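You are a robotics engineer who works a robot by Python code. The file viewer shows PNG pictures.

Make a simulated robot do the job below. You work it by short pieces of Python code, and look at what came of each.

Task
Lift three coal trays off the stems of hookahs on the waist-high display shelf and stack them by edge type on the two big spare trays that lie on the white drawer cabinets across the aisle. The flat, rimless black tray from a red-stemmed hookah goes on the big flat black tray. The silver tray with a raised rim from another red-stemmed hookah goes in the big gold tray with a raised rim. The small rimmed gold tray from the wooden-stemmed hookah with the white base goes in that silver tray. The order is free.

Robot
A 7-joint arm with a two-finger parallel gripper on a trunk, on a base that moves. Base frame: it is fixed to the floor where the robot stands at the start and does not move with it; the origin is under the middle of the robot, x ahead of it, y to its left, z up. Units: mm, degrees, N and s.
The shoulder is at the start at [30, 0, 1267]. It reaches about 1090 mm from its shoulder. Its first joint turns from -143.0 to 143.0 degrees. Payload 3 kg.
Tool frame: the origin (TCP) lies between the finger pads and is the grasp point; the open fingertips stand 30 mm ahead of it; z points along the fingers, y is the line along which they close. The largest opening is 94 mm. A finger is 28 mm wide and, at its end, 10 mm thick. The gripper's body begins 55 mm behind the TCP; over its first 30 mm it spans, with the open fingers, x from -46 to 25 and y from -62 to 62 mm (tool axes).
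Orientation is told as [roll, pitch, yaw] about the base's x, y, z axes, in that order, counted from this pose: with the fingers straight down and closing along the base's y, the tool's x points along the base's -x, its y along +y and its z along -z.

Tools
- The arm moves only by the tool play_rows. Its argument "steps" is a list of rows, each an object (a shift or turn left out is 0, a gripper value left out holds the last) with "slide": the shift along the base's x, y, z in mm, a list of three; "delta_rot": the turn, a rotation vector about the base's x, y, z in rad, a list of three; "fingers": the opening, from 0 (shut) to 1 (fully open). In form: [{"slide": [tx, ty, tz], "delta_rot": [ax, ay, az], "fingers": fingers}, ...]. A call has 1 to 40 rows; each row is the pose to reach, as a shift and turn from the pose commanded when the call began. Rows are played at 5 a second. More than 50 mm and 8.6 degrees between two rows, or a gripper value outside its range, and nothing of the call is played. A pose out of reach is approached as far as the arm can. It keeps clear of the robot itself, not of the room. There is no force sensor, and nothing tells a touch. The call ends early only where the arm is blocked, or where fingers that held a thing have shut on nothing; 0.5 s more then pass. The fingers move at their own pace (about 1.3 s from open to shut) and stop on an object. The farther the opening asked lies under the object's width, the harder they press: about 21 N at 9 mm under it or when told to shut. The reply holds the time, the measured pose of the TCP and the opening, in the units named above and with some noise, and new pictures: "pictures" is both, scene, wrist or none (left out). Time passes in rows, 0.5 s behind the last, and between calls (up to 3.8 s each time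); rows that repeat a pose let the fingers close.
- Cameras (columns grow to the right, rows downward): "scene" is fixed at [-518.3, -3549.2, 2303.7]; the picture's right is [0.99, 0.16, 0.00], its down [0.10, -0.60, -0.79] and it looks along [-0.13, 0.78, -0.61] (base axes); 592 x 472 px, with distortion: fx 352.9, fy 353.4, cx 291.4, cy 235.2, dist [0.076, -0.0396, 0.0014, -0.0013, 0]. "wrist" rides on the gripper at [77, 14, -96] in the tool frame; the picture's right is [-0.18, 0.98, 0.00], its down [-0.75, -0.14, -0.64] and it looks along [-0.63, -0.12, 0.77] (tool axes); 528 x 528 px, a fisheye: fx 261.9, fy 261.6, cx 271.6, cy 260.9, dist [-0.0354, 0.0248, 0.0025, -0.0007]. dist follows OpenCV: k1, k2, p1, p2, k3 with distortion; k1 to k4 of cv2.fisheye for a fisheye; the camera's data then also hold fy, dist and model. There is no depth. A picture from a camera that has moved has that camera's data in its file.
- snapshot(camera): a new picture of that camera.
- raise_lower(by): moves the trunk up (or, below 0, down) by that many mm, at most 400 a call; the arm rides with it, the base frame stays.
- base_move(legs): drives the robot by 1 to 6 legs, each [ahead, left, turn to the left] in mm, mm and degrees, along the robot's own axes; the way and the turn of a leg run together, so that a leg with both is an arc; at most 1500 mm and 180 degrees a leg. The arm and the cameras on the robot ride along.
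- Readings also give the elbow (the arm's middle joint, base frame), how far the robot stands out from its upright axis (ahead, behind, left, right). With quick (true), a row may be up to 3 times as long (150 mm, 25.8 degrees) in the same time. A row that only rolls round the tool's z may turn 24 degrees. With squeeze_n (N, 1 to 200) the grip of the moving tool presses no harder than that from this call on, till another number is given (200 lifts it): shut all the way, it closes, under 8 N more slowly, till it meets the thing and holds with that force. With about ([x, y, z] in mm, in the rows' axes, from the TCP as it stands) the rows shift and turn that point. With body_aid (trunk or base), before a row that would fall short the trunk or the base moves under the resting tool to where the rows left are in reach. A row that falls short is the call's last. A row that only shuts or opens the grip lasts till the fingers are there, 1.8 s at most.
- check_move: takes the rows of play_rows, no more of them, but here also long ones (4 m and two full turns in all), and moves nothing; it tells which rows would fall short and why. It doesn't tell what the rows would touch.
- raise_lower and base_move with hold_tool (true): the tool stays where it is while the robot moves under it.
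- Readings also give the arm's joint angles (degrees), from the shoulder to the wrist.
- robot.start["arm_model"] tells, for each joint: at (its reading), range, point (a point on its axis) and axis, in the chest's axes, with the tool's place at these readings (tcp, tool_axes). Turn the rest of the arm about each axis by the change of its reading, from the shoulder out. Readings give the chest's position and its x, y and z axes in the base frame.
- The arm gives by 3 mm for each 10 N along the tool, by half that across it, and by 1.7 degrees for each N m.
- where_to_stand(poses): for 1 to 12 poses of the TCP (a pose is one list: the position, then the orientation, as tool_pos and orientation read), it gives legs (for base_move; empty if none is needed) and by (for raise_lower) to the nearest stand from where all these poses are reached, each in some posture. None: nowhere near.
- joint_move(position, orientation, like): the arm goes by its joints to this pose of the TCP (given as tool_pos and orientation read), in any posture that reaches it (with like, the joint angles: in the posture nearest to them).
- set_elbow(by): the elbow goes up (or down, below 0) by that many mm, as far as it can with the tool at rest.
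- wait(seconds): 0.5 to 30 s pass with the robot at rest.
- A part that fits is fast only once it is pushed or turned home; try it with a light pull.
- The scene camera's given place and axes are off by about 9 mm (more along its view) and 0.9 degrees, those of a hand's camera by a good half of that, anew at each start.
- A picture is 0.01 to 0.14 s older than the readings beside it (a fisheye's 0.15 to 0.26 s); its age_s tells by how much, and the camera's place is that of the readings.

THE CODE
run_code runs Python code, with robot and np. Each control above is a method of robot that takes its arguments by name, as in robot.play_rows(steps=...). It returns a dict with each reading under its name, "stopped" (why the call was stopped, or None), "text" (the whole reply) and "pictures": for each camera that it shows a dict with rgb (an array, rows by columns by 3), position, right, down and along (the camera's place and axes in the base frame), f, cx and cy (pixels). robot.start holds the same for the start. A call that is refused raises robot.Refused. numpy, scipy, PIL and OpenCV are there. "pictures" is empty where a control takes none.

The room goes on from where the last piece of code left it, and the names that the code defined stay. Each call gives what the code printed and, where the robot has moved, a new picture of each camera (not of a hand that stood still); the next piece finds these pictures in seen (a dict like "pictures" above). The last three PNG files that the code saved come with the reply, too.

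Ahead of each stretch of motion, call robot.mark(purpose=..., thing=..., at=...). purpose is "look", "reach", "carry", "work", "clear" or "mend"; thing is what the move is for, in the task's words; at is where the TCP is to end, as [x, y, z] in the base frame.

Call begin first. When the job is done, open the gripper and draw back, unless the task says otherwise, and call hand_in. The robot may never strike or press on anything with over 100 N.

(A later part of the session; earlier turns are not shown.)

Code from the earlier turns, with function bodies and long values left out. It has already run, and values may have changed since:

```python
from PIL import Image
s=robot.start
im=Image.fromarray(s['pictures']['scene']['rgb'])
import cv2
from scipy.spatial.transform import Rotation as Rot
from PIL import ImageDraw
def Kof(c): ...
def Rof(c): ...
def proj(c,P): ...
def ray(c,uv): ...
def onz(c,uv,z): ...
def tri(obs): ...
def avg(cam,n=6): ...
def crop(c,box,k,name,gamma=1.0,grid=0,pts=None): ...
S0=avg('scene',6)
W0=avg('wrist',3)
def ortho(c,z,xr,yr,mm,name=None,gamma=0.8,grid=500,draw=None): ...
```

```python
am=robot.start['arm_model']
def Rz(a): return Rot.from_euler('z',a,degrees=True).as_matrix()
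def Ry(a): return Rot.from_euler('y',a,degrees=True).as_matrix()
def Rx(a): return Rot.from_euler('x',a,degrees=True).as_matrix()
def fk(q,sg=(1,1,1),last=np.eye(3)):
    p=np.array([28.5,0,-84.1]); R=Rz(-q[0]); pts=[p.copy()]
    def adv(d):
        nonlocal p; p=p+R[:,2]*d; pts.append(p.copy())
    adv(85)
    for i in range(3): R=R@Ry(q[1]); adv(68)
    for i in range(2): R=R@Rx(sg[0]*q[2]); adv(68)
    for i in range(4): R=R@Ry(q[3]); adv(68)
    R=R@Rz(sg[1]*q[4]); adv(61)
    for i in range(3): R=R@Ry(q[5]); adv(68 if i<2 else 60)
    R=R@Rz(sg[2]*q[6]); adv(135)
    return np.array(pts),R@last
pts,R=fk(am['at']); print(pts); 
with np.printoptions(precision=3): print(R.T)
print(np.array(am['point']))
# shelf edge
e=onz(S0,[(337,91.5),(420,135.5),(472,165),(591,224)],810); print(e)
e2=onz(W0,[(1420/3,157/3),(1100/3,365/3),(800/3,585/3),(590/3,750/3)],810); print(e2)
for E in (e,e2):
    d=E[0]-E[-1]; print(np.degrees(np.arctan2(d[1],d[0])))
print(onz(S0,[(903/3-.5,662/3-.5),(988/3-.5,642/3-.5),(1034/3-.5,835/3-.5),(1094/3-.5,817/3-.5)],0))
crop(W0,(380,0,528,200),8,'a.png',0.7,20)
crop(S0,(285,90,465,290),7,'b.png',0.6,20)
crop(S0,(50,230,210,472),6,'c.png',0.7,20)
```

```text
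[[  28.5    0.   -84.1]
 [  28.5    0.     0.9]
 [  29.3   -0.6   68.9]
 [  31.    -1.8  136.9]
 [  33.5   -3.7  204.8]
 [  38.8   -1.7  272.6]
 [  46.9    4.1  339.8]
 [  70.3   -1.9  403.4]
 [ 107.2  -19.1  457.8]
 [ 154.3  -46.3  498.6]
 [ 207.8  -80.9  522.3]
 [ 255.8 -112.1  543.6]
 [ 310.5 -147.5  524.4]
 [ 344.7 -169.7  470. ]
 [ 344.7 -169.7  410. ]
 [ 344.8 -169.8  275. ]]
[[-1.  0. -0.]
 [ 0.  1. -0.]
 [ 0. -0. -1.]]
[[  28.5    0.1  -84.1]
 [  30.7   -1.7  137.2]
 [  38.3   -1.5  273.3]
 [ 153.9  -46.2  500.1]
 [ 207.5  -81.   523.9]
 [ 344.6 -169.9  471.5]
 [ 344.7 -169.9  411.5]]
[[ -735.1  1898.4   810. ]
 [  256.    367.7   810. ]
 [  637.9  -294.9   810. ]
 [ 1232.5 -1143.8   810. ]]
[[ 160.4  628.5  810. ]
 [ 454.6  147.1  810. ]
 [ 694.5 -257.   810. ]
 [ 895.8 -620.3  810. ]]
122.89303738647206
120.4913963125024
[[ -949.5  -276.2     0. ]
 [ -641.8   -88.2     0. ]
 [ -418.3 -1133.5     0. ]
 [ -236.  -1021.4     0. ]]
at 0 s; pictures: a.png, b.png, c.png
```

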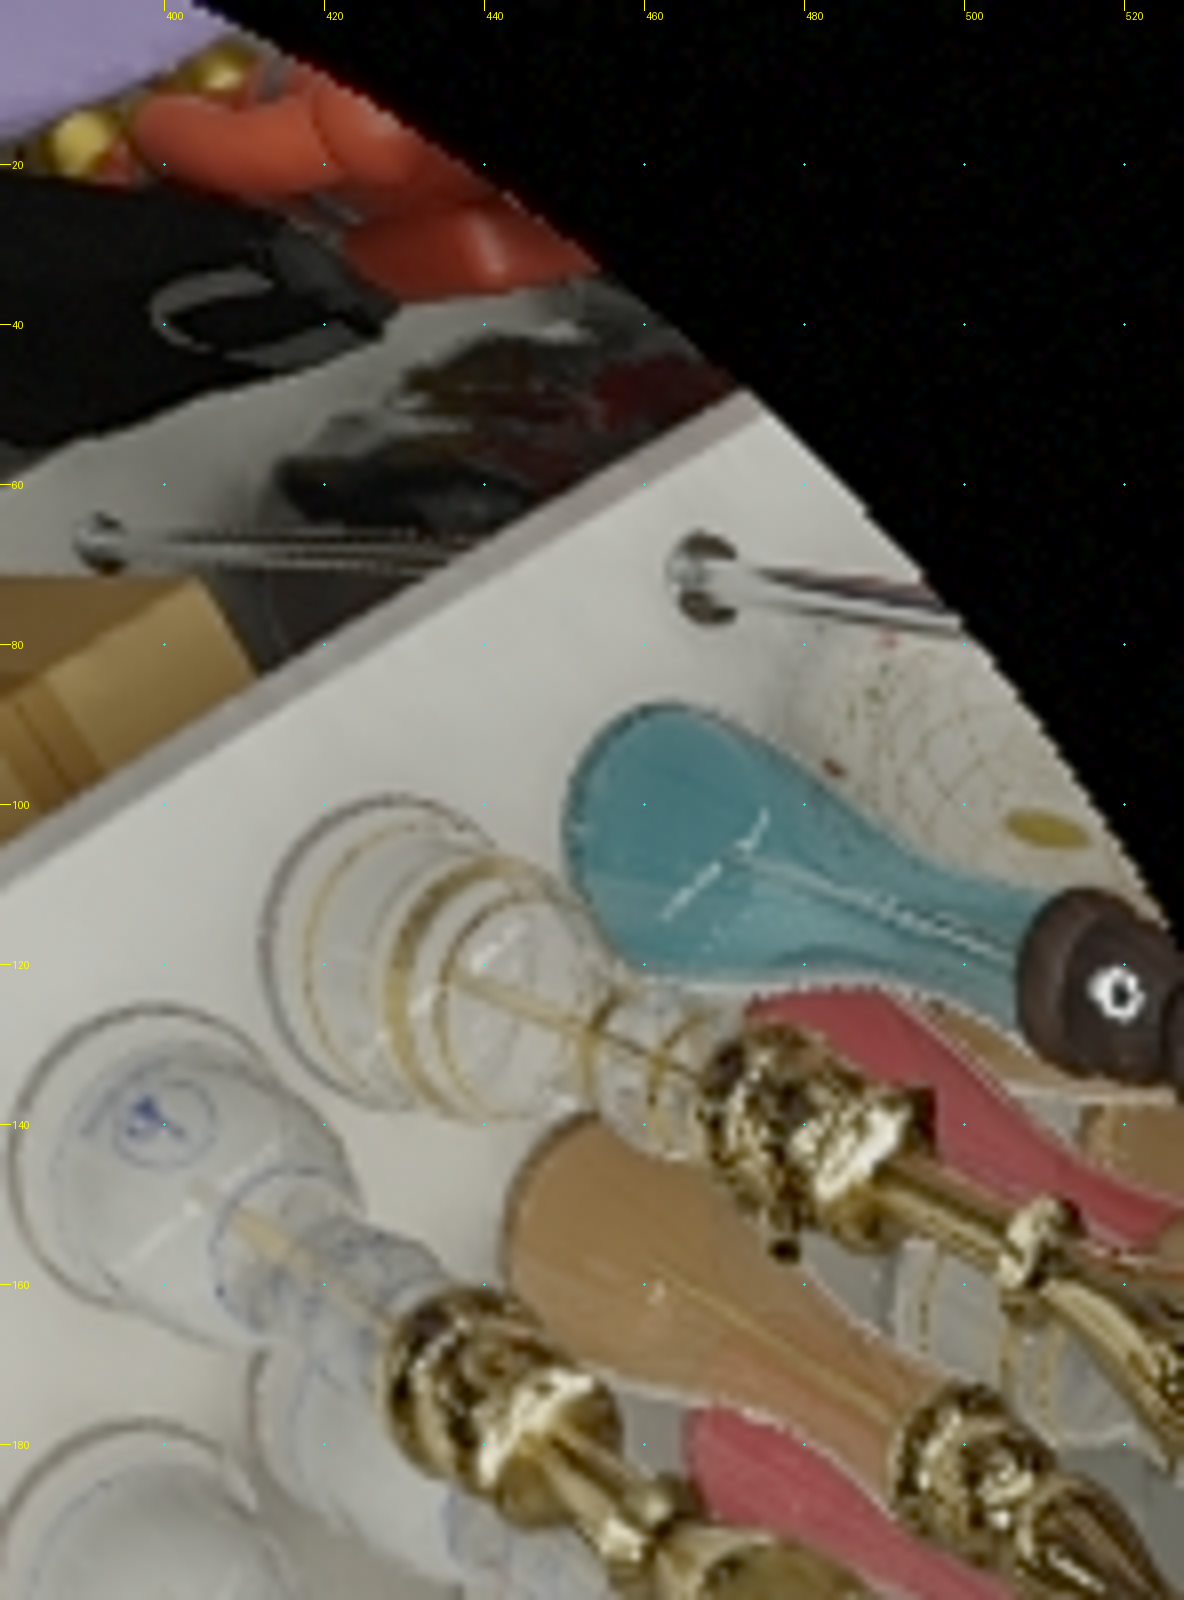

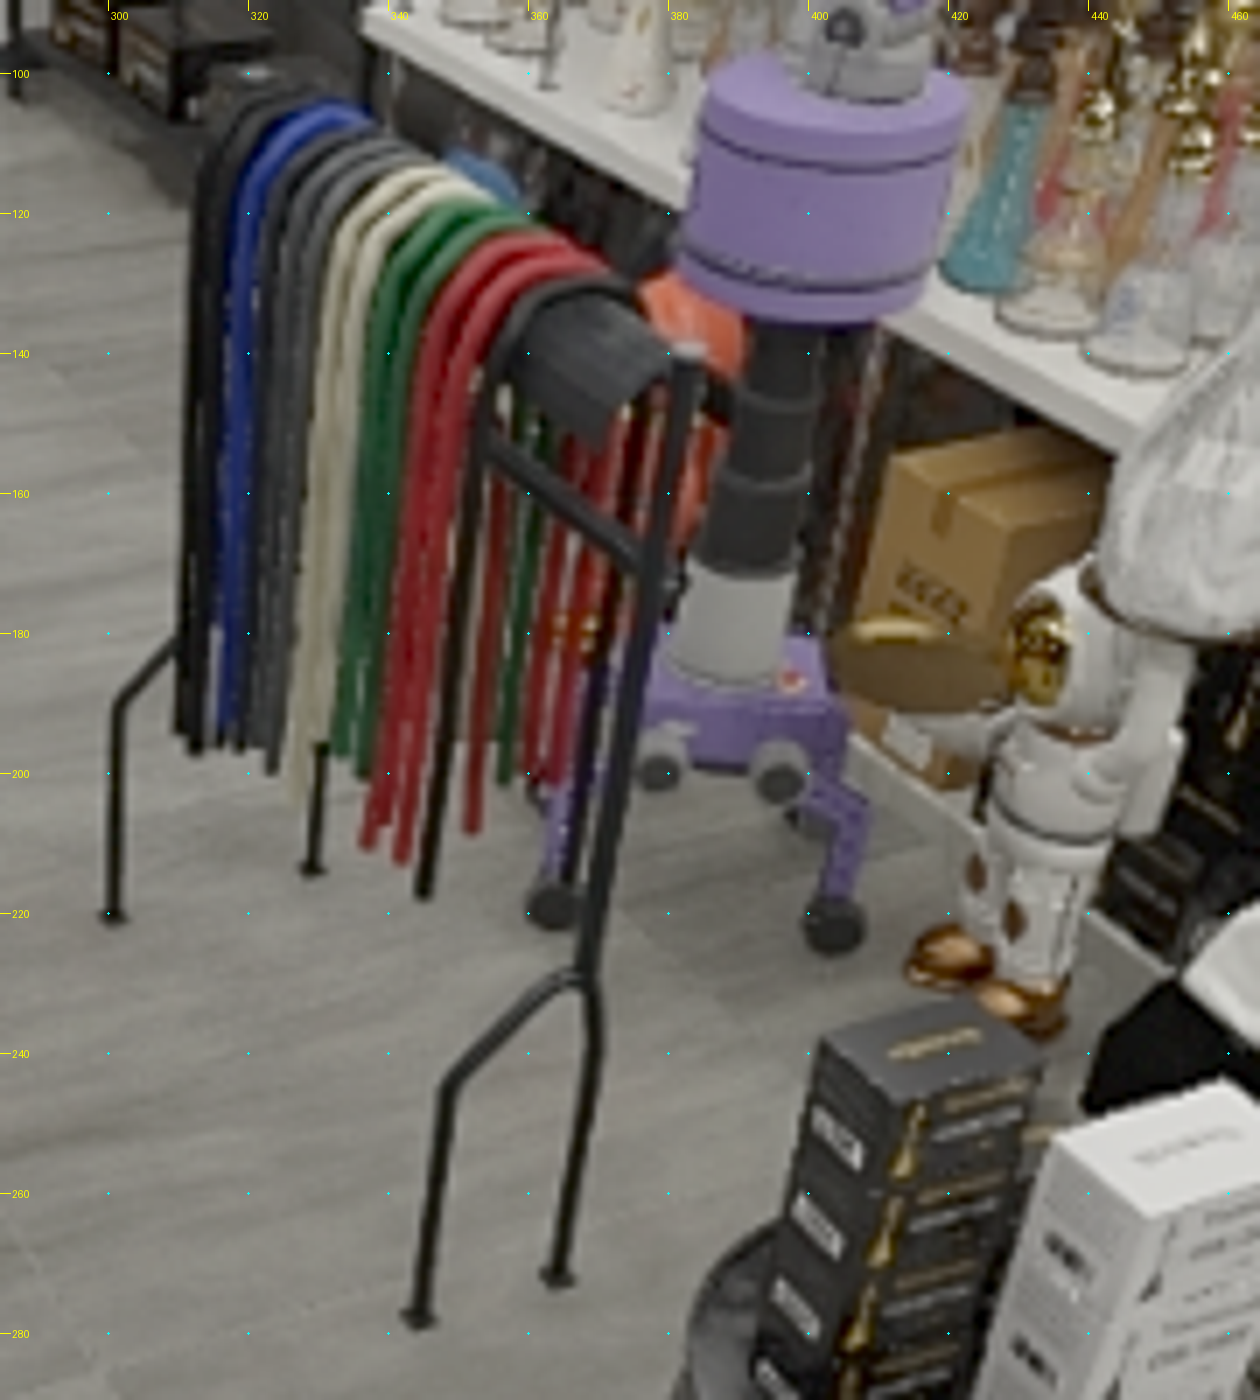

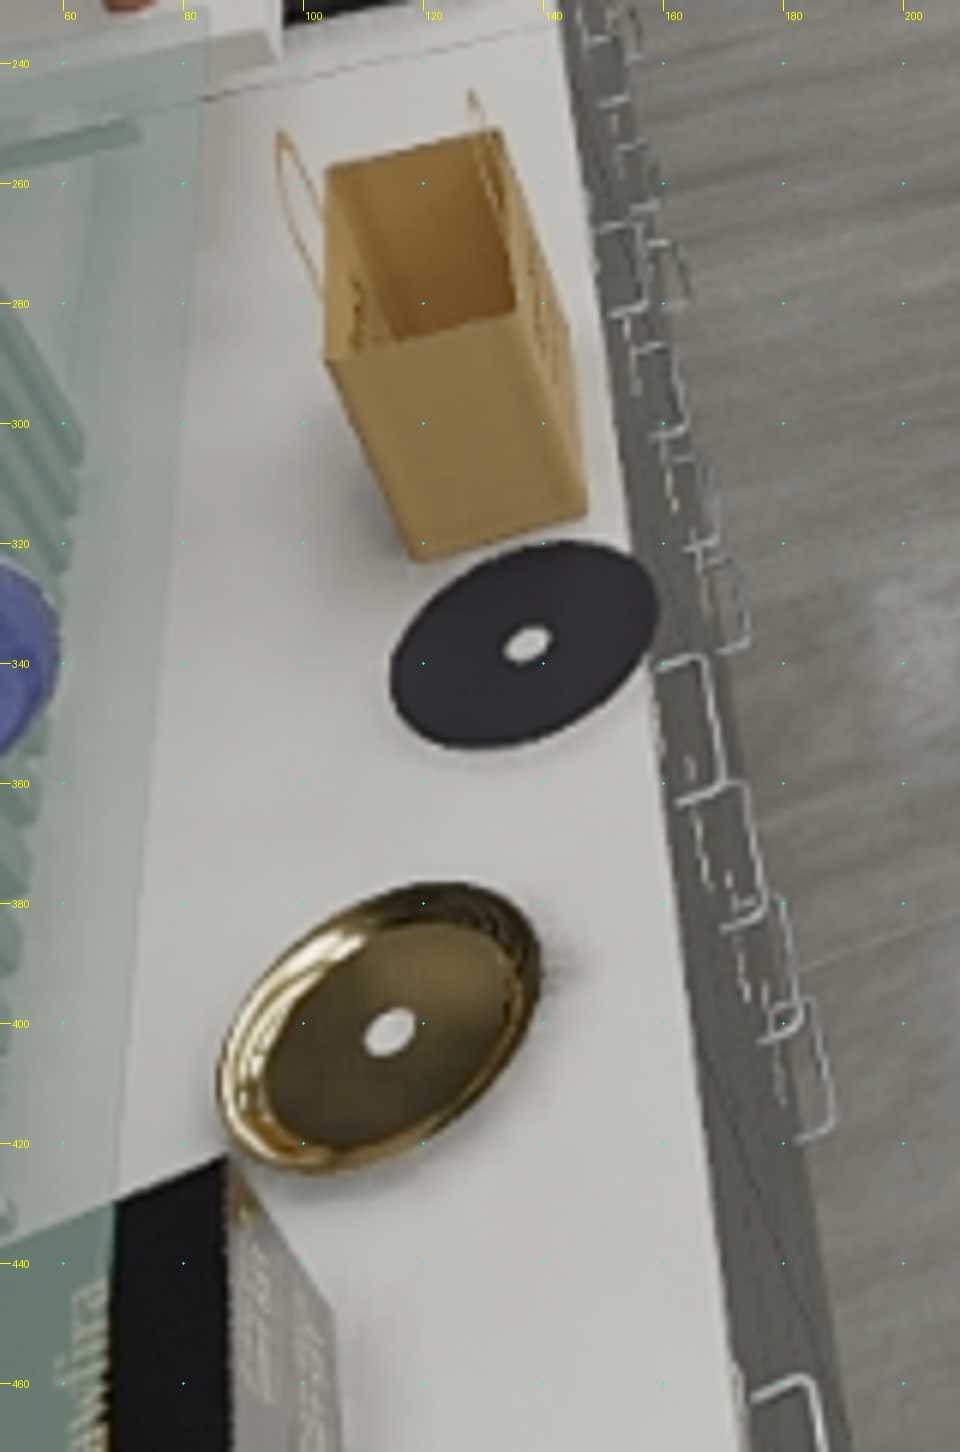

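```python
TH=32.0; N=np.array([np.cos(np.radians(TH)),np.sin(np.radians(TH)),0]); T=np.array([-N[1],N[0],0]); Z=np.array([0,0,1.])
RM=np.array([N,T,Z])
def ab(p): 
    p=np.array(p,float); return p@RM.T
def xy(a,b,z=0): return a*N+b*T+z*Z
def onplane(c,uv,n,d):
    r=ray(c,uv); t=(d-c['position']@n)/(r@n); return c['position']+r*t[:,None]
def onaxis(c,uv,p):
    r=ray(c,uv)[0]; o=c['position']; t=((np.array(p[:2])-o[:2])@r[:2])/(r[:2]@r[:2]); return o+r*t
bk=onz(W0,(915/3-.5,640/3-.5),815)[0]; sv=onz(W0,(1045/3-.5,515/3-.5),815)[0]
print('bases',bk,sv,ab(bk),ab(sv))
print('black',[onaxis(S0,u,bk) for u in [(508,88.3),(498,87),(518,89.7),(513,72),(482,156.5)]])
print('silver',[onaxis(S0,u,sv) for u in [(482.5,81.5),(473.5,81),(492,82),(485,68)]])
print('pole2',onz(W0,(467.5,71.5),810),ab(onz(W0,(467.5,71.5),810)),'white',onz(W0,(490,88),810),ab(onz(W0,(490,88),810)))
print('edges',ab(e),ab(e2))
print('upper',ab(onplane(S0,[(345,3),(475,27),(591,47),(591,38)],N,410)))
print('rack',ab(onz(S0,[(300.5,220.3),(329,213.7),(344,277.7),(364,272)],0)))
print('rack top',onaxis(S0,(383,140),(-265,-1040)))
def ori(R):
    R0=np.diag([-1.,1,-1]); return Rot.from_matrix(R@R0.T).as_euler('xyz',degrees=True)
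def Rori(o): return Rot.from_euler('xyz',o,degrees=True).as_matrix()@np.diag([-1.,1,-1])
def Rside(az,down,s):
    # fingers point to azimuth az, pitched down; s=+1: tool y up, s=-1: tool y down
    a,d=np.radians([az,down]); z=np.array([np.cos(a)*np.cos(d),np.sin(a)*np.cos(d),-np.sin(d)])
    y=s*np.array([np.cos(a)*np.sin(d),np.sin(a)*np.sin(d),np.cos(d)]); return np.stack([np.cross(y,z),y,z],1)
for s_ in(1,-1):
    print(Rside(0,0,s_).T, ori(Rside(0,0,s_)))
    print(robot.where_to_stand(poses=[[690,-120,1430,*ori(Rside(0,0,s_))],[690,-120,1580,*ori(Rside(0,0,s_))],[500,-120,1580,*ori(Rside(0,0,s_))]])['text'])
```

```text
bases [ 795.9 -123.7  815. ] [640.4  61.1 815. ] [ 609.4 -526.7  815. ] [ 575.5 -287.5  815. ]
black [array([ 772.5, -115. , 1435.4]), array([ 700.5,  -90.1, 1437.1]), array([ 842.2, -142.2, 1433.6]), array([ 766.3, -112.7, 1561.4]), array([ 764.1, -111.9,  818.5])]
silver [array([ 614.7,   69.2, 1439.2]), array([ 544.9,   89. , 1436.7]), array([ 686. ,   45.9, 1442.8]), array([ 601.3,   73.2, 1547.8])]
pole2 [[242.2 596.8 810. ]] [[521.6 377.7 810. ]] white [[295.2 724.4 810. ]] [[634.2 457.9 810. ]]
edges [[  382.6  1999.5   810. ]
 [  412.    176.2   810. ]
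 [  384.7  -588.1   810. ]
 [  439.1 -1623.1   810. ]] [[  469.1   447.9   810. ]
 [  463.5  -116.2   810. ]
 [  452.8  -585.9   810. ]
 [  430.9 -1000.8   810. ]]
upper [[  410.   2020.4  1862.9]
 [  410.   -153.9  1851.1]
 [  410.  -1113.5  1853. ]
 [  410.  -1089.9  1900.2]]
rack [[-952.6  266.5    0. ]
 [-591.2  260.8    0. ]
 [-956.  -737.5    0. ]
 [-744.  -742.5    0. ]]
rack top [ -265.2 -1040.   1300.5]
[[-0.  1.  0.]
 [ 0.  0.  1.]
 [ 1.  0. -0.]] [ 90.   0. -90.]
legs: []
by: -100.0
[[ 0. -1.  0.]
 [-0. -0. -1.]
 [ 1.  0. -0.]] [-90.   0.  90.]
legs: []
by: -100.0
at 0 s; pictures: scene, wrist
```

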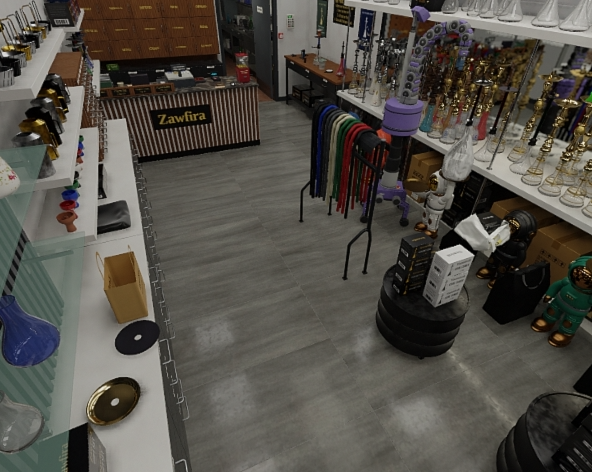

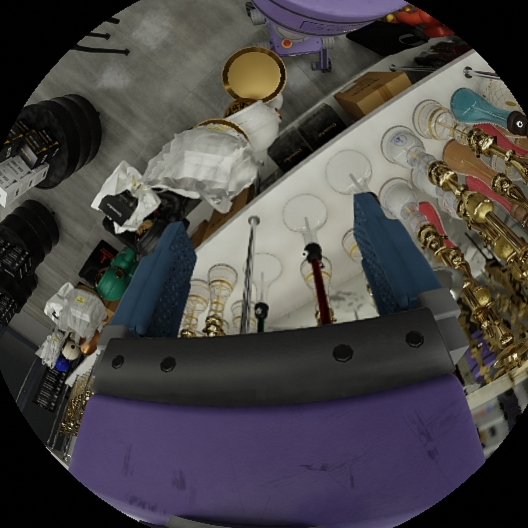

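```python
from scipy.optimize import least_squares
from scipy.spatial.transform import Slerp
rng=np.array(am['range']); ST=dict(robot.start)
def upd(r):
    global ST
    ST={**ST,**{k:v for k,v in r.items() if k!='pictures'}}; return r
def chest(st=None):
    st=st or ST; return np.array(st['chest position']),np.array(st['chest axes']).T
def ik(p,R,cp,cR,q0):
    pl=cR.T@(np.array(p)-cp); Rl=cR.T@R; q0=np.clip(np.array(q0,float),rng[:,0]+.01,rng[:,1]-.01)
    w=np.array([1,3,2,4,1,3,1.])
    def f(q):
        pts,Rq=fk(q); return np.r_[pts[-1]-pl,300*Rot.from_matrix(Rq@Rl.T).as_rotvec(),0.02*w*(q-q0),0.05*q[2]]
    s=least_squares(f,q0,bounds=(rng[:,0],rng[:,1])); return s.x,np.linalg.norm(s.fun[:6])
cp,cR=chest()
for dz in (0,-100,-200,-300,-355):
    print('dz',dz)
    for p,R in [((400,45,1540),Rside(7,35,-1)),((535,60,1450),Rside(7,35,-1)),((535,60,1600),Rside(7,35,-1)),((300,30,1600),Rside(7,35,-1)),((535,60,1440),Rside(7,0,-1)),((690,-110,1436),Rside(-9,0,-1)),((690,-110,1590),Rside(-9,0,-1)),((480,-70,1590),Rside(-9,0,-1)),((650,0,870),Rside(0,35,-1)),((700,0,860),Rside(0,8,-1))]:
        q,err=ik(p,R,cp+[0,0,dz],cR,[0,0,0,18,0,10,-90]); print(p,q,round(err,1))
```

```text
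dz 0
(400, 45, 1540) [ -6.9 -10.    0.   37.    0.1   2.5 -90.3] 3.8
(535, 60, 1450) [ -6.6  -0.1   0.2  35.2  -0.4  -5.2 -90.1] 0.0
(535, 60, 1600) [ -6.7  -2.8   0.1  29.    0.4   5.8 -90.7] 0.0
(300, 30, 1600) [ -3.4 -16.6   1.2  36.3   0.9   9.9 -93.1] 0.0
(535, 60, 1440) [ -6.1   4.7   0.5  37.   -1.3 -21.9 -90.6] 82.1
(690, -110, 1436) [  9.7  10.5   0.4  32.5  -1.2 -23.9 -90.3] 0.0
(690, -110, 1590) [  9.5   5.4   0.6  29.5  -1.2 -14.7 -90.4] 0.0
(480, -70, 1590) [  8.6  -5.7  -0.1  37.    0.7 -11.8 -90.3] 51.9
(650, 0, 870) [  0.   34.2   0.   20.7  -0.  -20.1 -90. ] 0.0
(700, 0, 860) [  0.   37.    0.   18.3  -0.  -26.9 -90. ] 54.3
dz -100
(400, 45, 1540) [ -6.8 -10.4  -0.1  31.8   0.5   9.6 -90.5] 0.0
(535, 60, 1450) [ -6.7  -2.3   0.2  31.3  -0.    2.2 -90.4] 0.0
(535, 60, 1600) [ -6.4  -2.4  -0.2  23.3   1.2  12.9 -91. ] 0.0
(300, 30, 1600) [ -5.  -14.9   0.4  29.9   1.2  16.6 -92.1] 0.0
(535, 60, 1440) [ -6.4  -0.8   0.2  37.   -0.7 -17.1 -90. ] 44.0
(690, -110, 1436) [  9.6   6.8   0.5  30.9  -1.2 -18.1 -90.3] 0.0
(690, -110, 1590) [  9.1   3.8   0.8  25.9  -0.9  -8.3 -90.8] 0.0
(480, -70, 1590) [  8.6  -8.2  -0.2  36.2   0.4 -10.1 -90. ] 0.0
(650, 0, 870) [  0.   28.2   0.   25.8   0.  -20.9 -90. ] 0.0
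(700, 0, 860) [  0.   34.9   0.   20.4  -0.  -29.5 -90. ] 0.0
dz -200
(400, 45, 1540) [ -6.3  -8.9  -0.3  25.4   1.4  16.7 -91.1] 0.0
(535, 60, 1450) [ -6.6  -2.8  -0.   26.3   0.8   9.3 -90.9] 0.0
(535, 60, 1600) [ -5.6  -0.2  -0.4  15.9   1.9  20.6 -91. ] 0.0
(300, 30, 1600) [ -4.7 -11.9   0.1  22.7   1.7  23.3 -92. ] 0.0
(535, 60, 1440) [ -6.5  -4.3   0.2  36.4  -0.6 -14.2 -90. ] 0.0
(690, -110, 1436) [  9.3   4.5   0.7  28.   -1.1 -11.8 -90.5] 0.0
(690, -110, 1590) [  8.7   3.8   0.8  20.8  -0.6  -1.5 -90.9] 0.0
(480, -70, 1590) [  8.8  -8.2  -0.2  30.8   0.5  -2.8 -90.2] 0.0
(650, 0, 870) [  0.   22.5  -0.   29.3   0.  -19.9 -90. ] 0.0
(700, 0, 860) [  0.   28.8   0.   25.8  -0.  -30.6 -90. ] 0.0
dz -300
(400, 45, 1540) [ -5.2  -5.9  -0.4  17.5   2.1  24.2 -91.2] 0.0
(535, 60, 1450) [ -6.   -1.5  -0.3  19.9   1.5  16.6 -91.1] 0.0
(535, 60, 1600) [ -4.9   5.5  -0.4   3.2   2.   31.8 -90.2] 0.1
(300, 30, 1600) [ -4.   -7.3   0.1  13.3   2.3  31.1 -91.7] 0.0
(535, 60, 1440) [ -6.7  -5.4   0.2  31.6  -0.7  -6.8 -89.6] 0.0
(690, -110, 1436) [  8.9   3.6   0.8  23.7  -0.7  -5.3 -90.9] 0.0
(690, -110, 1590) [  8.    5.5   0.9  13.6  -1.5   6.2 -90.3] 0.0
(480, -70, 1590) [  8.8  -6.7  -0.1  24.3  -0.8   4.2 -89.1] 0.0
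(650, 0, 870) [  0.   17.1  -0.   31.3   0.  -17.1 -90. ] 0.0
(700, 0, 860) [  0.   23.1   0.   29.5  -0.  -29.7 -90. ] 0.0
dz -355
(400, 45, 1540) [ -4.6  -3.2  -0.4  11.8   2.5  29.1 -91. ] 0.0
(535, 60, 1450) [ -5.5  -0.1  -0.4  15.5   1.9  21.1 -91. ] 0.0
(535, 60, 1600) [ -6.7   9.1   0.   -4.2   0.3  37.  -90.1] 27.8
(300, 30, 1600) [ -3.4  -2.9   0.1   5.2   3.1  37.6 -91. ] 0.0
(535, 60, 1440) [ -6.8  -5.3   0.2  28.6  -0.6  -2.9 -89.8] 0.0
(690, -110, 1436) [  8.7   3.8   0.8  20.8  -0.6  -1.5 -90.9] 0.0
(690, -110, 1590) [  7.5   8.    1.    7.6  -1.3  11.8 -90.8] 0.0
(480, -70, 1590) [  8.3  -5.1   0.1  20.1  -1.8   8.3 -88.5] 0.0
(650, 0, 870) [  0.   14.2  -0.   31.7   0.  -14.9 -90. ] 0.0
(700, 0, 860) [  0.   20.   -0.   30.8  -0.  -28.5 -90. ] 0.0
at 0 s; pictures: none, as the robot has not moved
```

```python
def cur(): return np.array(ST['tool_pos'],float),Rori(ST['orientation'])
CMD={'p':None,'R':None}
def cmd():
    if CMD['p'] is None: return cur()
    return CMD['p'].copy(),CMD['R'].copy()
def resync(): CMD['p']=None;CMD['R']=None
def mkrows(wps,step=42,ang=7.8,smooth=0):
    p0,R0=cmd(); P=[p0];Rs=[R0];F=[None]
    for w in wps:
        P.append(np.array(w[0],float)); Rs.append(Rs[-1] if w[1] is None else w[1]); F.append(w[2] if len(w)>2 else None)
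    L=[0]
    for i in range(1,len(P)):
        st=wps[i-1][3] if len(wps[i-1])>3 else step
        L.append(L[-1]+max(np.linalg.norm(P[i]-P[i-1])/st,np.degrees(Rot.from_matrix(Rs[i]@Rs[i-1].T).magnitude())/ang,1e-3))
    sl=Slerp(L,Rot.from_matrix(Rs)); P=np.array(P); rows=[]
    if smooth: ts=np.linspace(0,L[-1],int(np.ceil(L[-1]))+1)[1:]
    else: ts=np.concatenate([np.linspace(L[i-1],L[i],int(np.ceil(L[i]-L[i-1]))+1)[1:] for i in range(1,len(L))])
    for t in ts:
        t=min(t,L[-1]); p=np.array([np.interp(t,L,P[:,k]) for k in range(3)]); R=sl(t).as_matrix()
        row={'slide':[float(x) for x in p-p0],'delta_rot':[float(x) for x in Rot.from_matrix(R@R0.T).as_rotvec()]}
        i=int(np.searchsorted(L,t-1e-9))
        if F[i] is not None: row['fingers']=float(F[i])
        rows.append(row)
    return rows,P[-1],Rs[-1]
def brief(r):
    print({k:r.get(k) for k in('stopped','time_s','tool_pos','orientation','width','joint angles','robot x, y, heading','stands out')})
def go(wps,step=42,ang=7.8,smooth=0,check=True,**kw):
    rows,p,R=mkrows(wps,step,ang,smooth)
    r=upd(robot.play_rows(steps=rows,**kw)); CMD['p']=p;CMD['R']=R
    if r['stopped'] or np.linalg.norm(np.array(r['tool_pos'])-p)>8: print(r['text']); resync()
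    else: brief(r)
    return r
def chk(wps,**k):
    rows,p,R=mkrows(wps,**k); print(len(rows),robot.check_move(steps=rows)['text'])
robot.mark(purpose='reach',thing='silver tray with a raised rim',at=[545,60,1445])
r=upd(robot.raise_lower(by=-200,hold_tool=True)); print(r['text']); resync()
wp=[((365,-40,1610),Rside(0,72,-1),0.6)]
chk(wp+[((400,40,1540),Rside(7,35,-1))])
r=go(wp)
W1=avg('wrist',3); S1=avg('scene',4)
crop(W1,(0,0,528,528),3,'a.png',0.75,40)
```

```text
time_s: 1.0
tool_pos: [349.5, -169.8, 1625.9]
orientation: [0.0, 0.2, 0.0]
width: 94.1
joint angles: [36.5, 1.4, -3.7, 14.8, 8.2, 38.8, -32.3]
elbow: [160.3, -47.9, 1835.4]
out of reach, approached as far as the arm can: row 1
trunk travel left (down, up): [-336.0, 54.0]
robot x, y, heading: [2.8, -0.6, -0.2]
stands out: [418.0, 294.0, 271.0, 265.0]
chest position: [2.4, -0.2, 1329.6]
chest axes: [[1.0, 0.0, -0.0012], [0.0, 1.0, 0.0002], [0.0012, -0.0002, 1.0]]
17 every row is in reach
{'stopped': None, 'time_s': 4.5, 'tool_pos': [363.9, -39.2, 1613.0], 'orientation': [-17.9, 0.0, 90.2], 'width': 56.3, 'joint angles': [5.5, -4.6, 2.0, 22.3, -2.2, 28.9, -95.6], 'robot x, y, heading': [2.8, -0.6, -0.2], 'stands out': [409.0, 294.0, 271.0, 265.0]}
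at 5 s; pictures: scene, wrist, a.png
```

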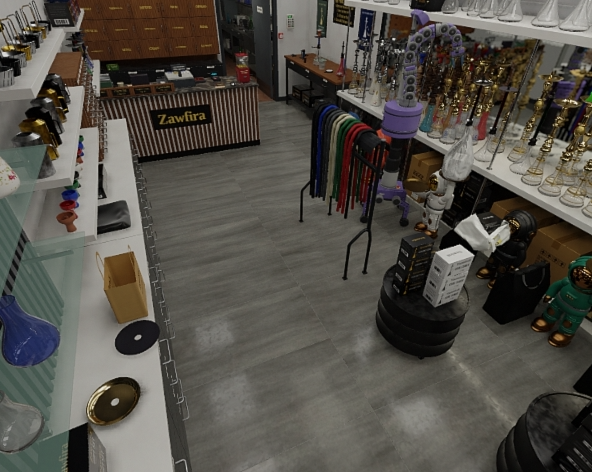

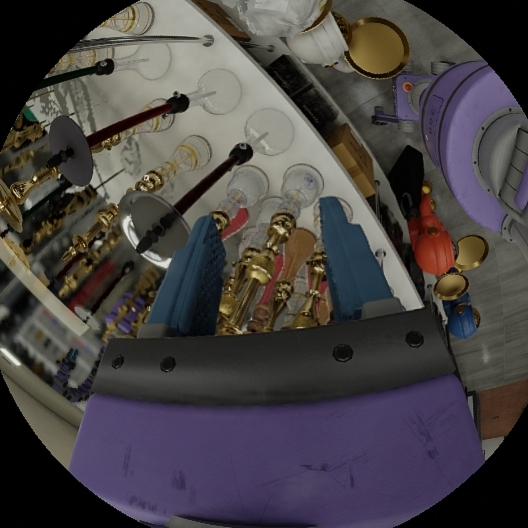

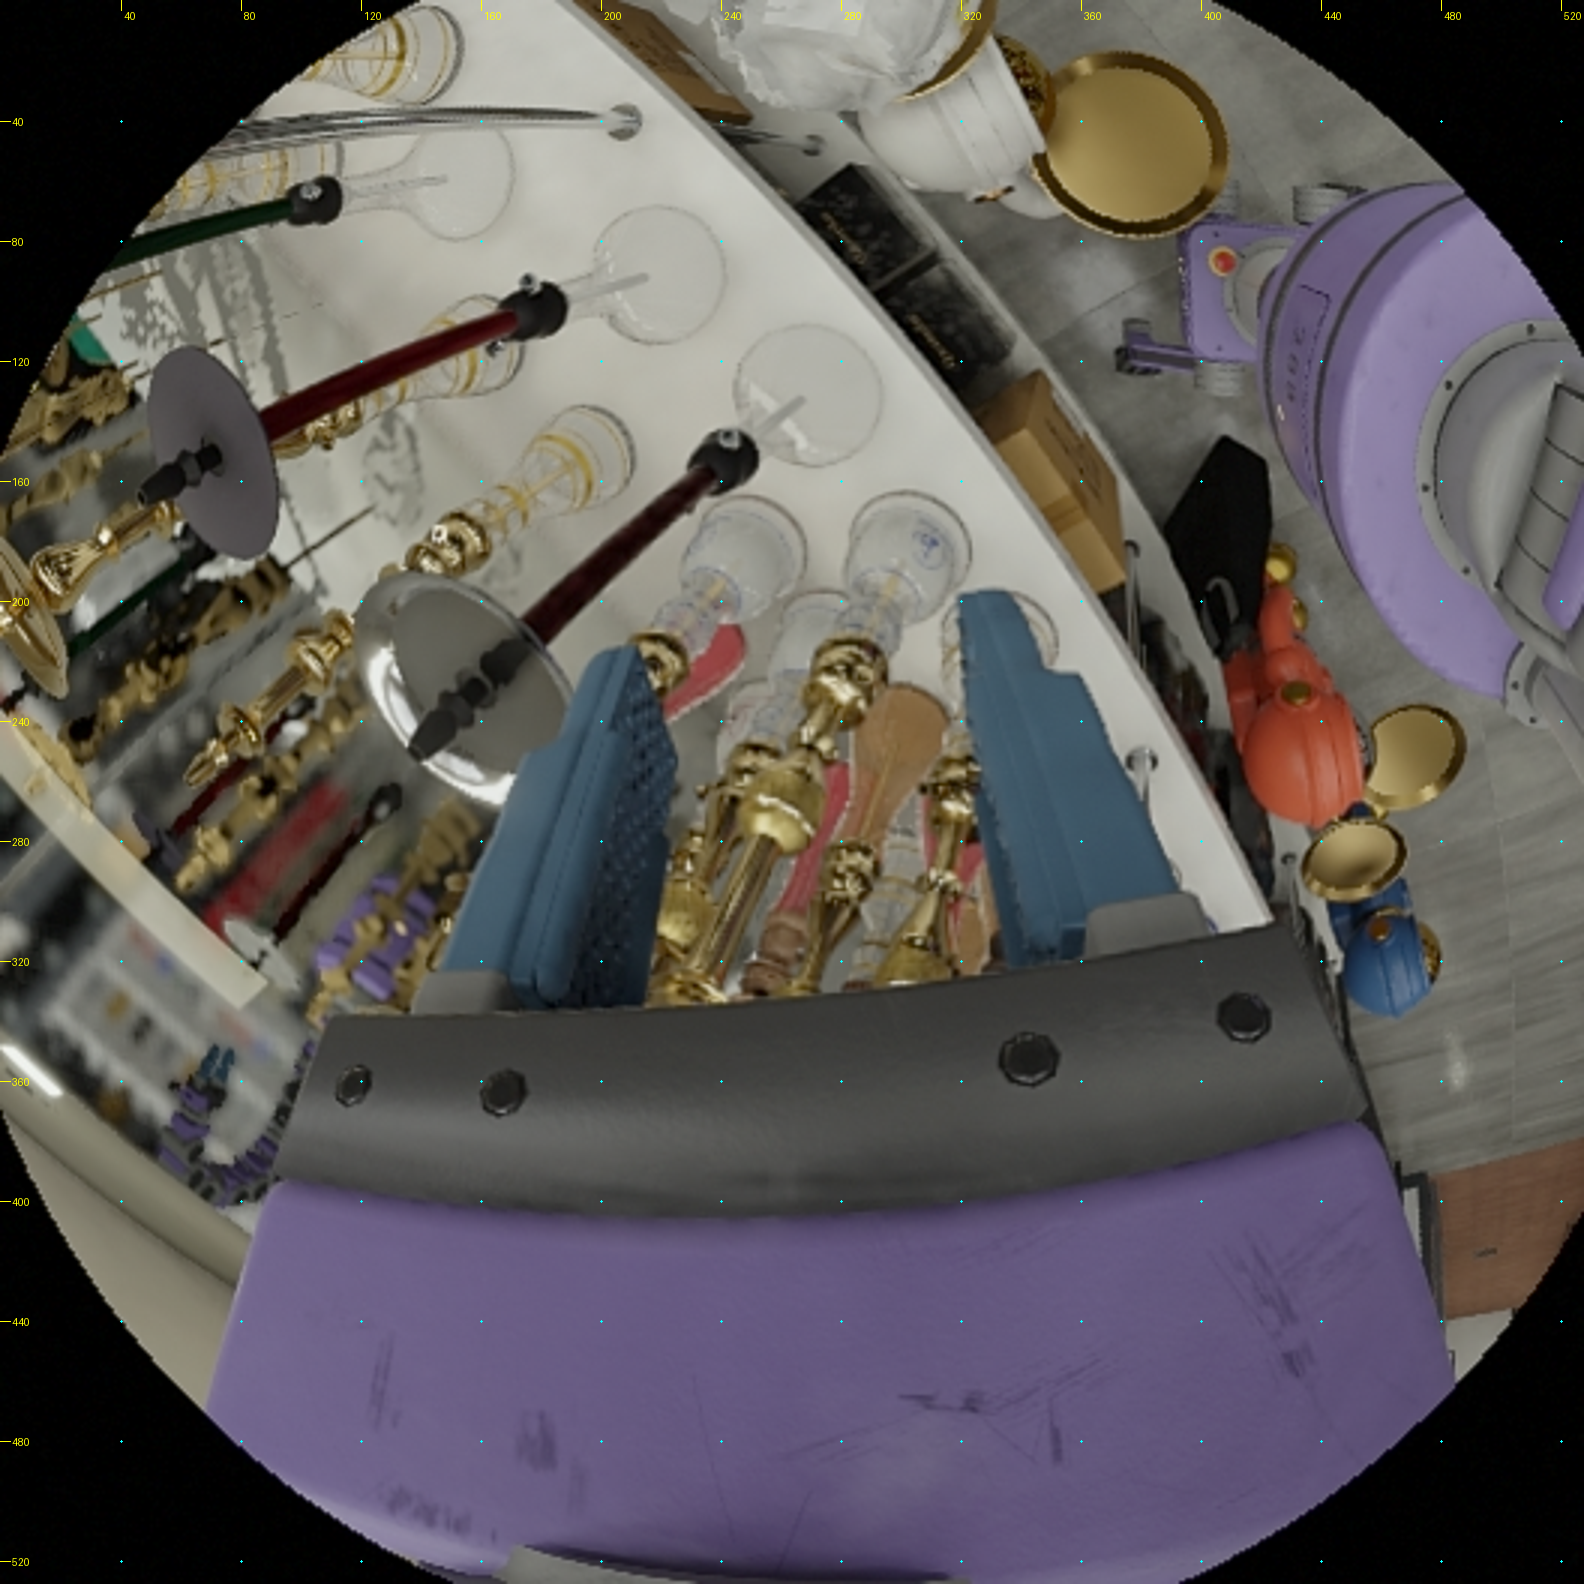

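```python
crop(W1,(30,100,210,290),8,'a.png',0.7,20)
crop(W1,(360,90,528,350),6,'b.png',0.55,20)
ortho(W1,0,(-1400,800),(-600,2000),2,'c.png',gamma=0.6,grid=200)
print(tri([(W0,(762/3-.5,661/3-.5)),(W1,(623/3-.5,121/3-.5))]))
print(tri([(S0,(482.5,81.5)),(W1,(157,229))]), tri([(S0,(508,88.3)),(W1,(70,151))]))
```

```text
(array([ 880.6, -360.4,  667.4]), array([4.4, 4.4]))
(array([ 614.9,   50.7, 1451.1]), array([9.5, 9.5])) (array([ 774.3, -120.1, 1443.9]), array([8.1, 8.1]))
at 5 s; pictures: a.png, b.png, c.png
```

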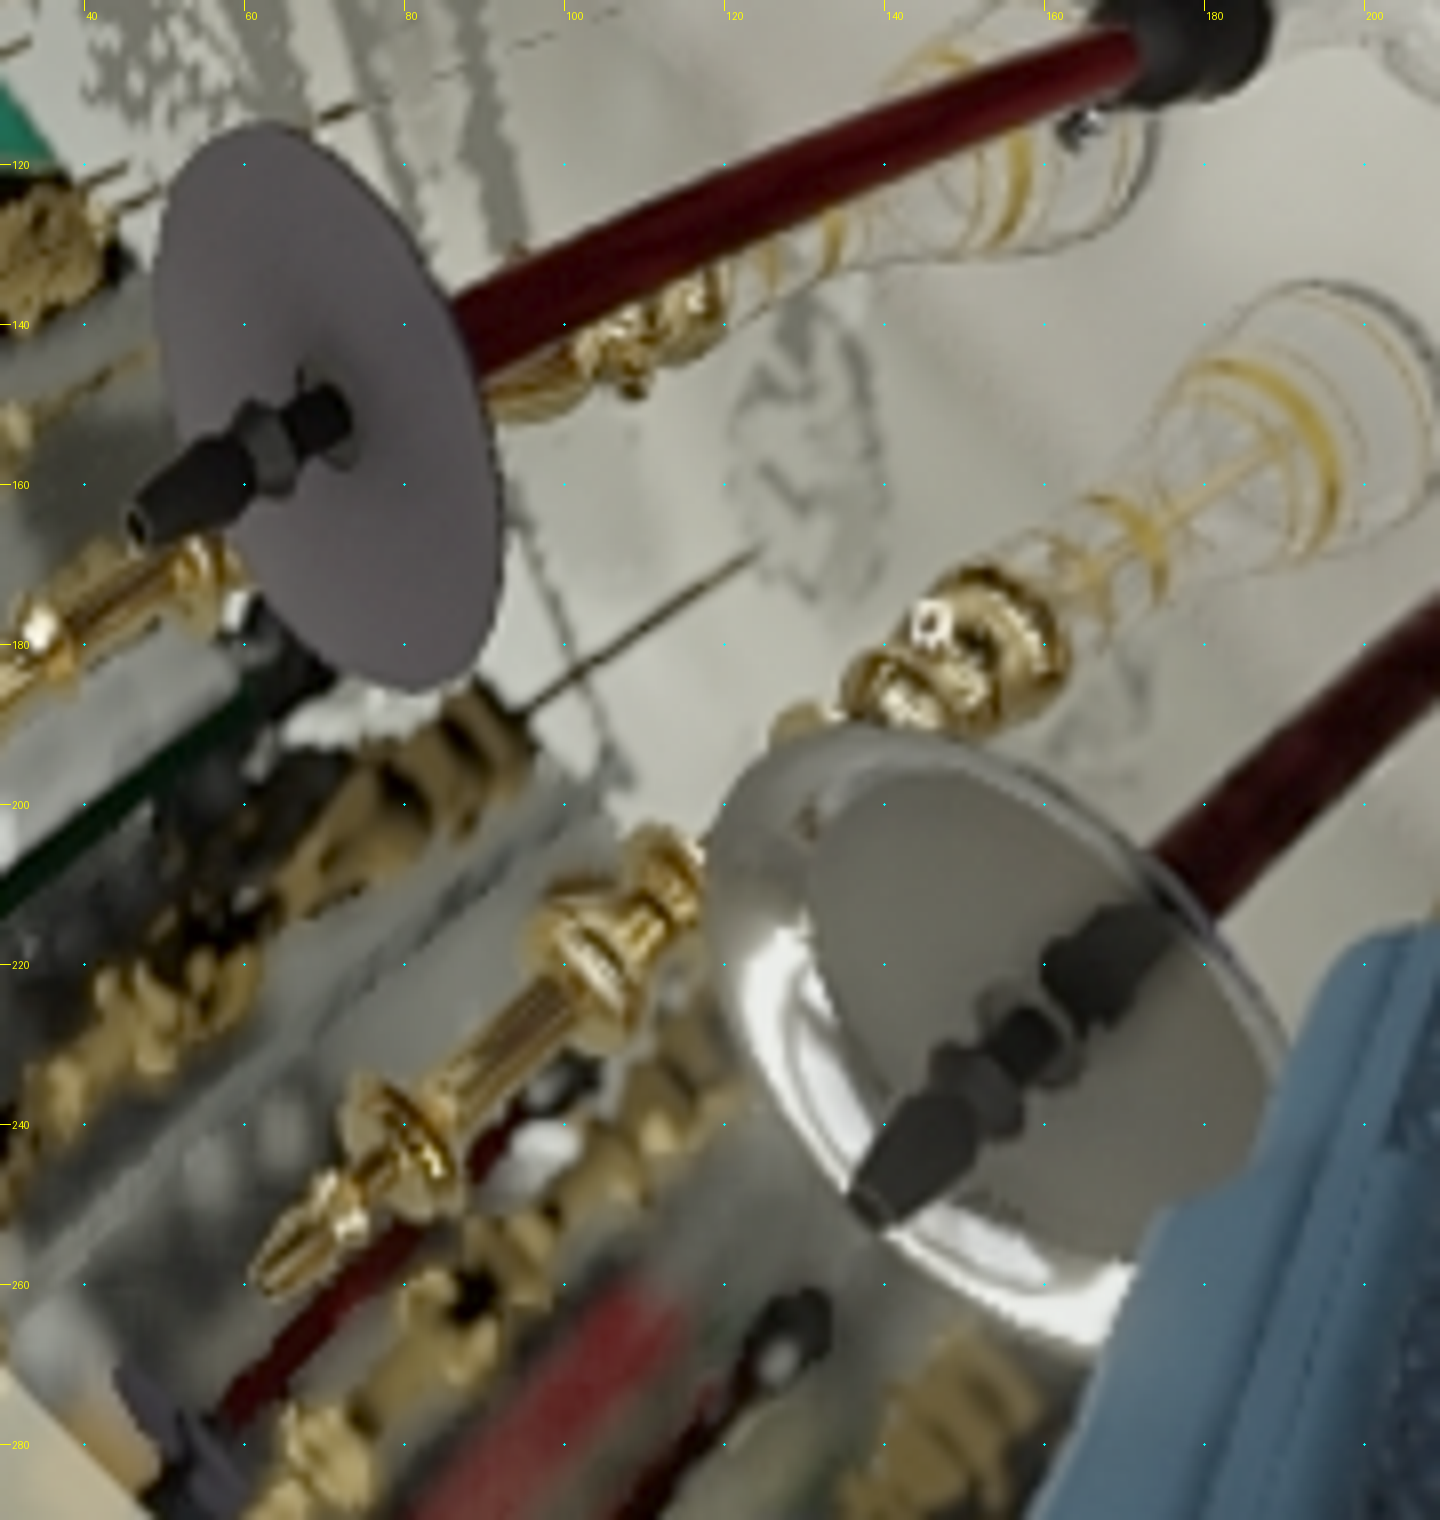

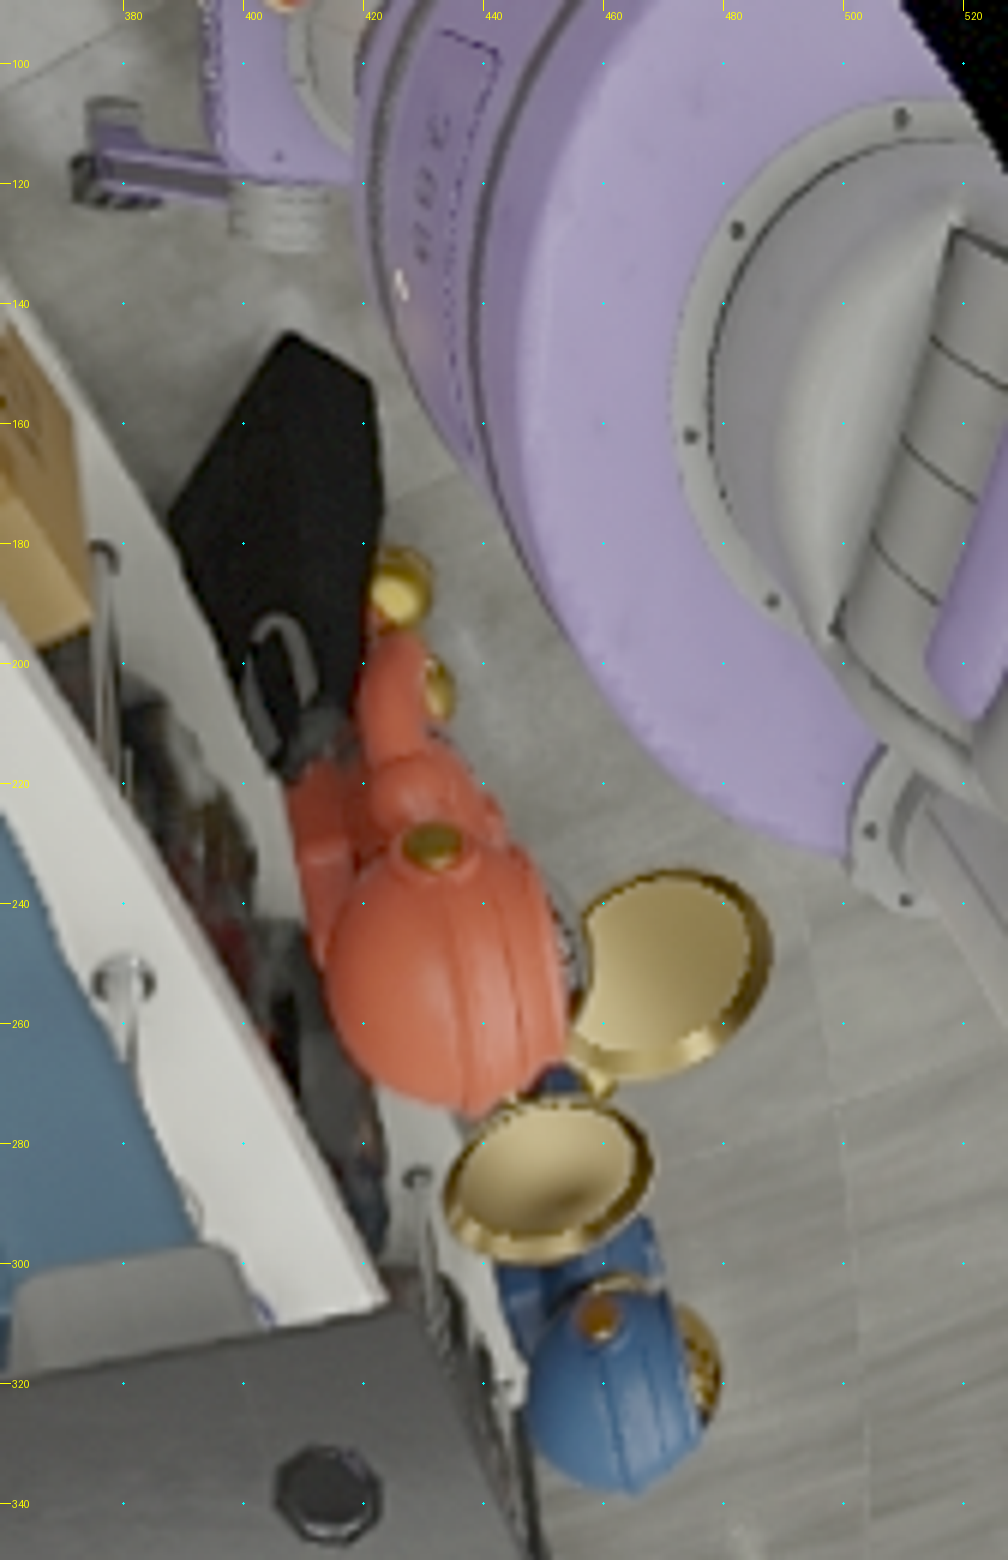

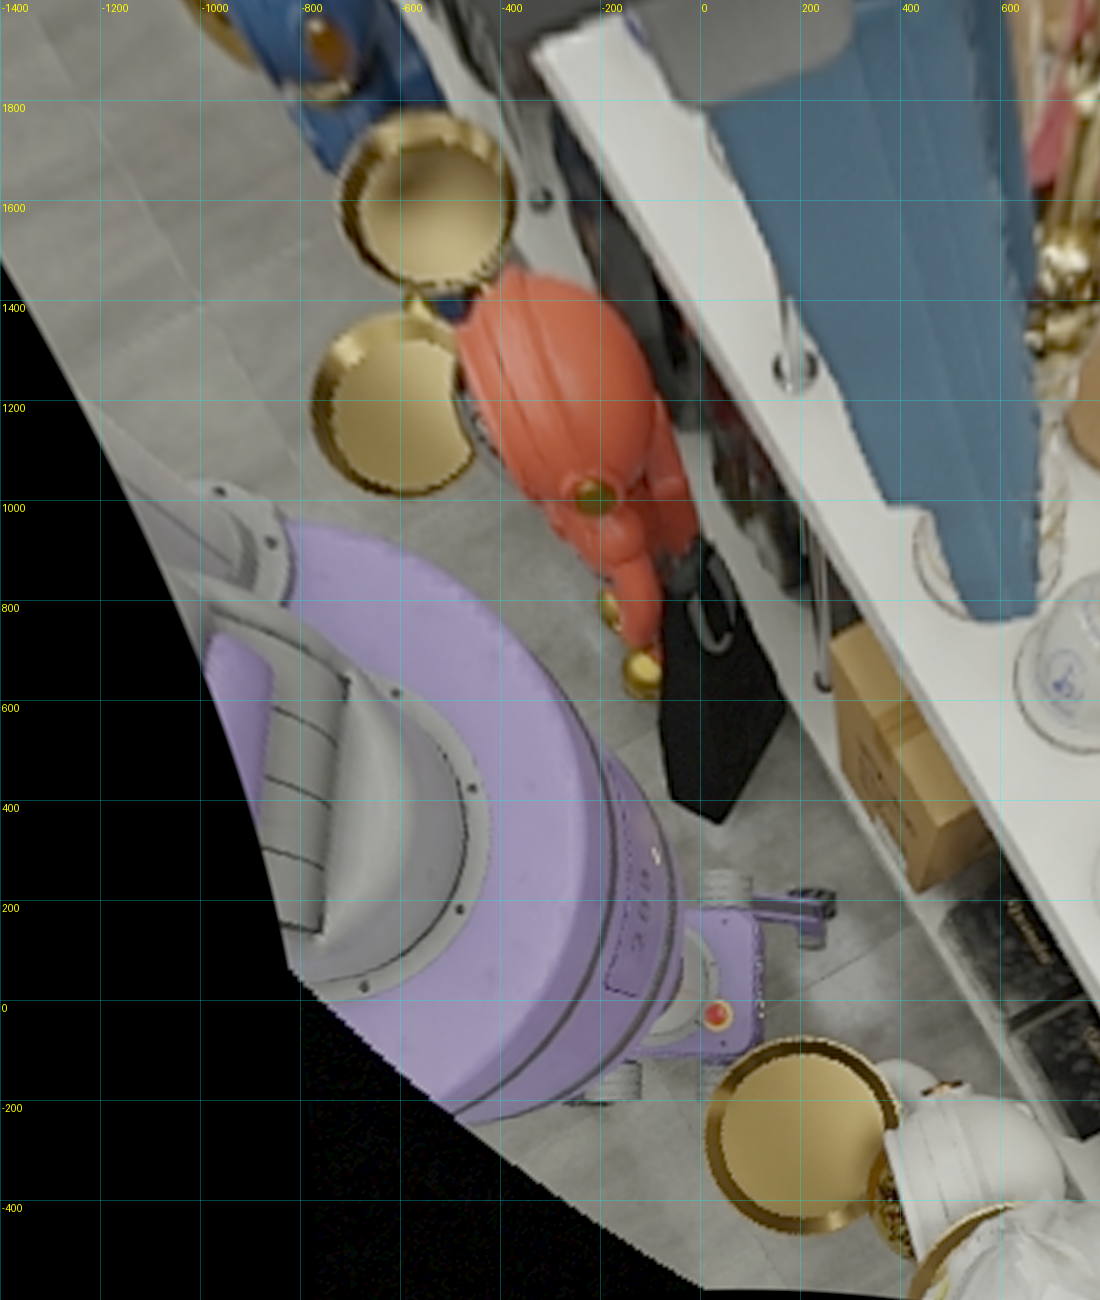

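```python
def shot(n=4):
    rs=[robot.snapshot(camera='wrist') for _ in range(n)]; ps=[r['pictures']['wrist'] for r in rs]
    c=dict(ps[-1]); c['rgb']=np.mean([p['rgb'].astype(float) for p in ps],0).round().astype(np.uint8)
    for k in('position','right','down','along'): c[k]=np.mean([p[k] for p in ps],0)
    c['st']=dict(ST); c['spread']=np.std([p['position'] for p in ps],0)
    return c
r=go([((430,36,1620),Rside(5,35,-1),0.45)])
W2=shot()
r=upd(robot.raise_lower(by=-160)); brief(r); resync()
W3=shot(); print(W3['position'],W3['spread'])
crop(W2,(0,0,528,528),3,'a.png',0.75,40)
crop(W3,(0,0,528,528),3,'b.png',0.75,40)
```

```text
{'stopped': None, 'time_s': 6.0, 'tool_pos': [427.3, 36.6, 1621.6], 'orientation': [-54.6, 0.1, 95.0], 'width': 41.9, 'joint angles': [-4.9, -8.8, -0.7, 30.7, 2.6, 9.8, -91.7], 'robot x, y, heading': [2.8, -0.6, -0.2], 'stands out': [471.0, 294.0, 271.0, 265.0]}
{'stopped': None, 'time_s': 8.5, 'tool_pos': [427.6, 37.0, 1462.5], 'orientation': [-55.1, 0.1, 95.0], 'width': 41.9, 'joint angles': [-4.8, -8.9, -0.8, 30.8, 3.1, 9.5, -92.1], 'robot x, y, heading': [2.8, -0.6, -0.2], 'stands out': [471.0, 294.0, 271.0, 265.0]}
[ 346.7  -47.8 1504.8] [0. 0. 0.]
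at 8 s; pictures: scene, wrist, a.png, b.png
```

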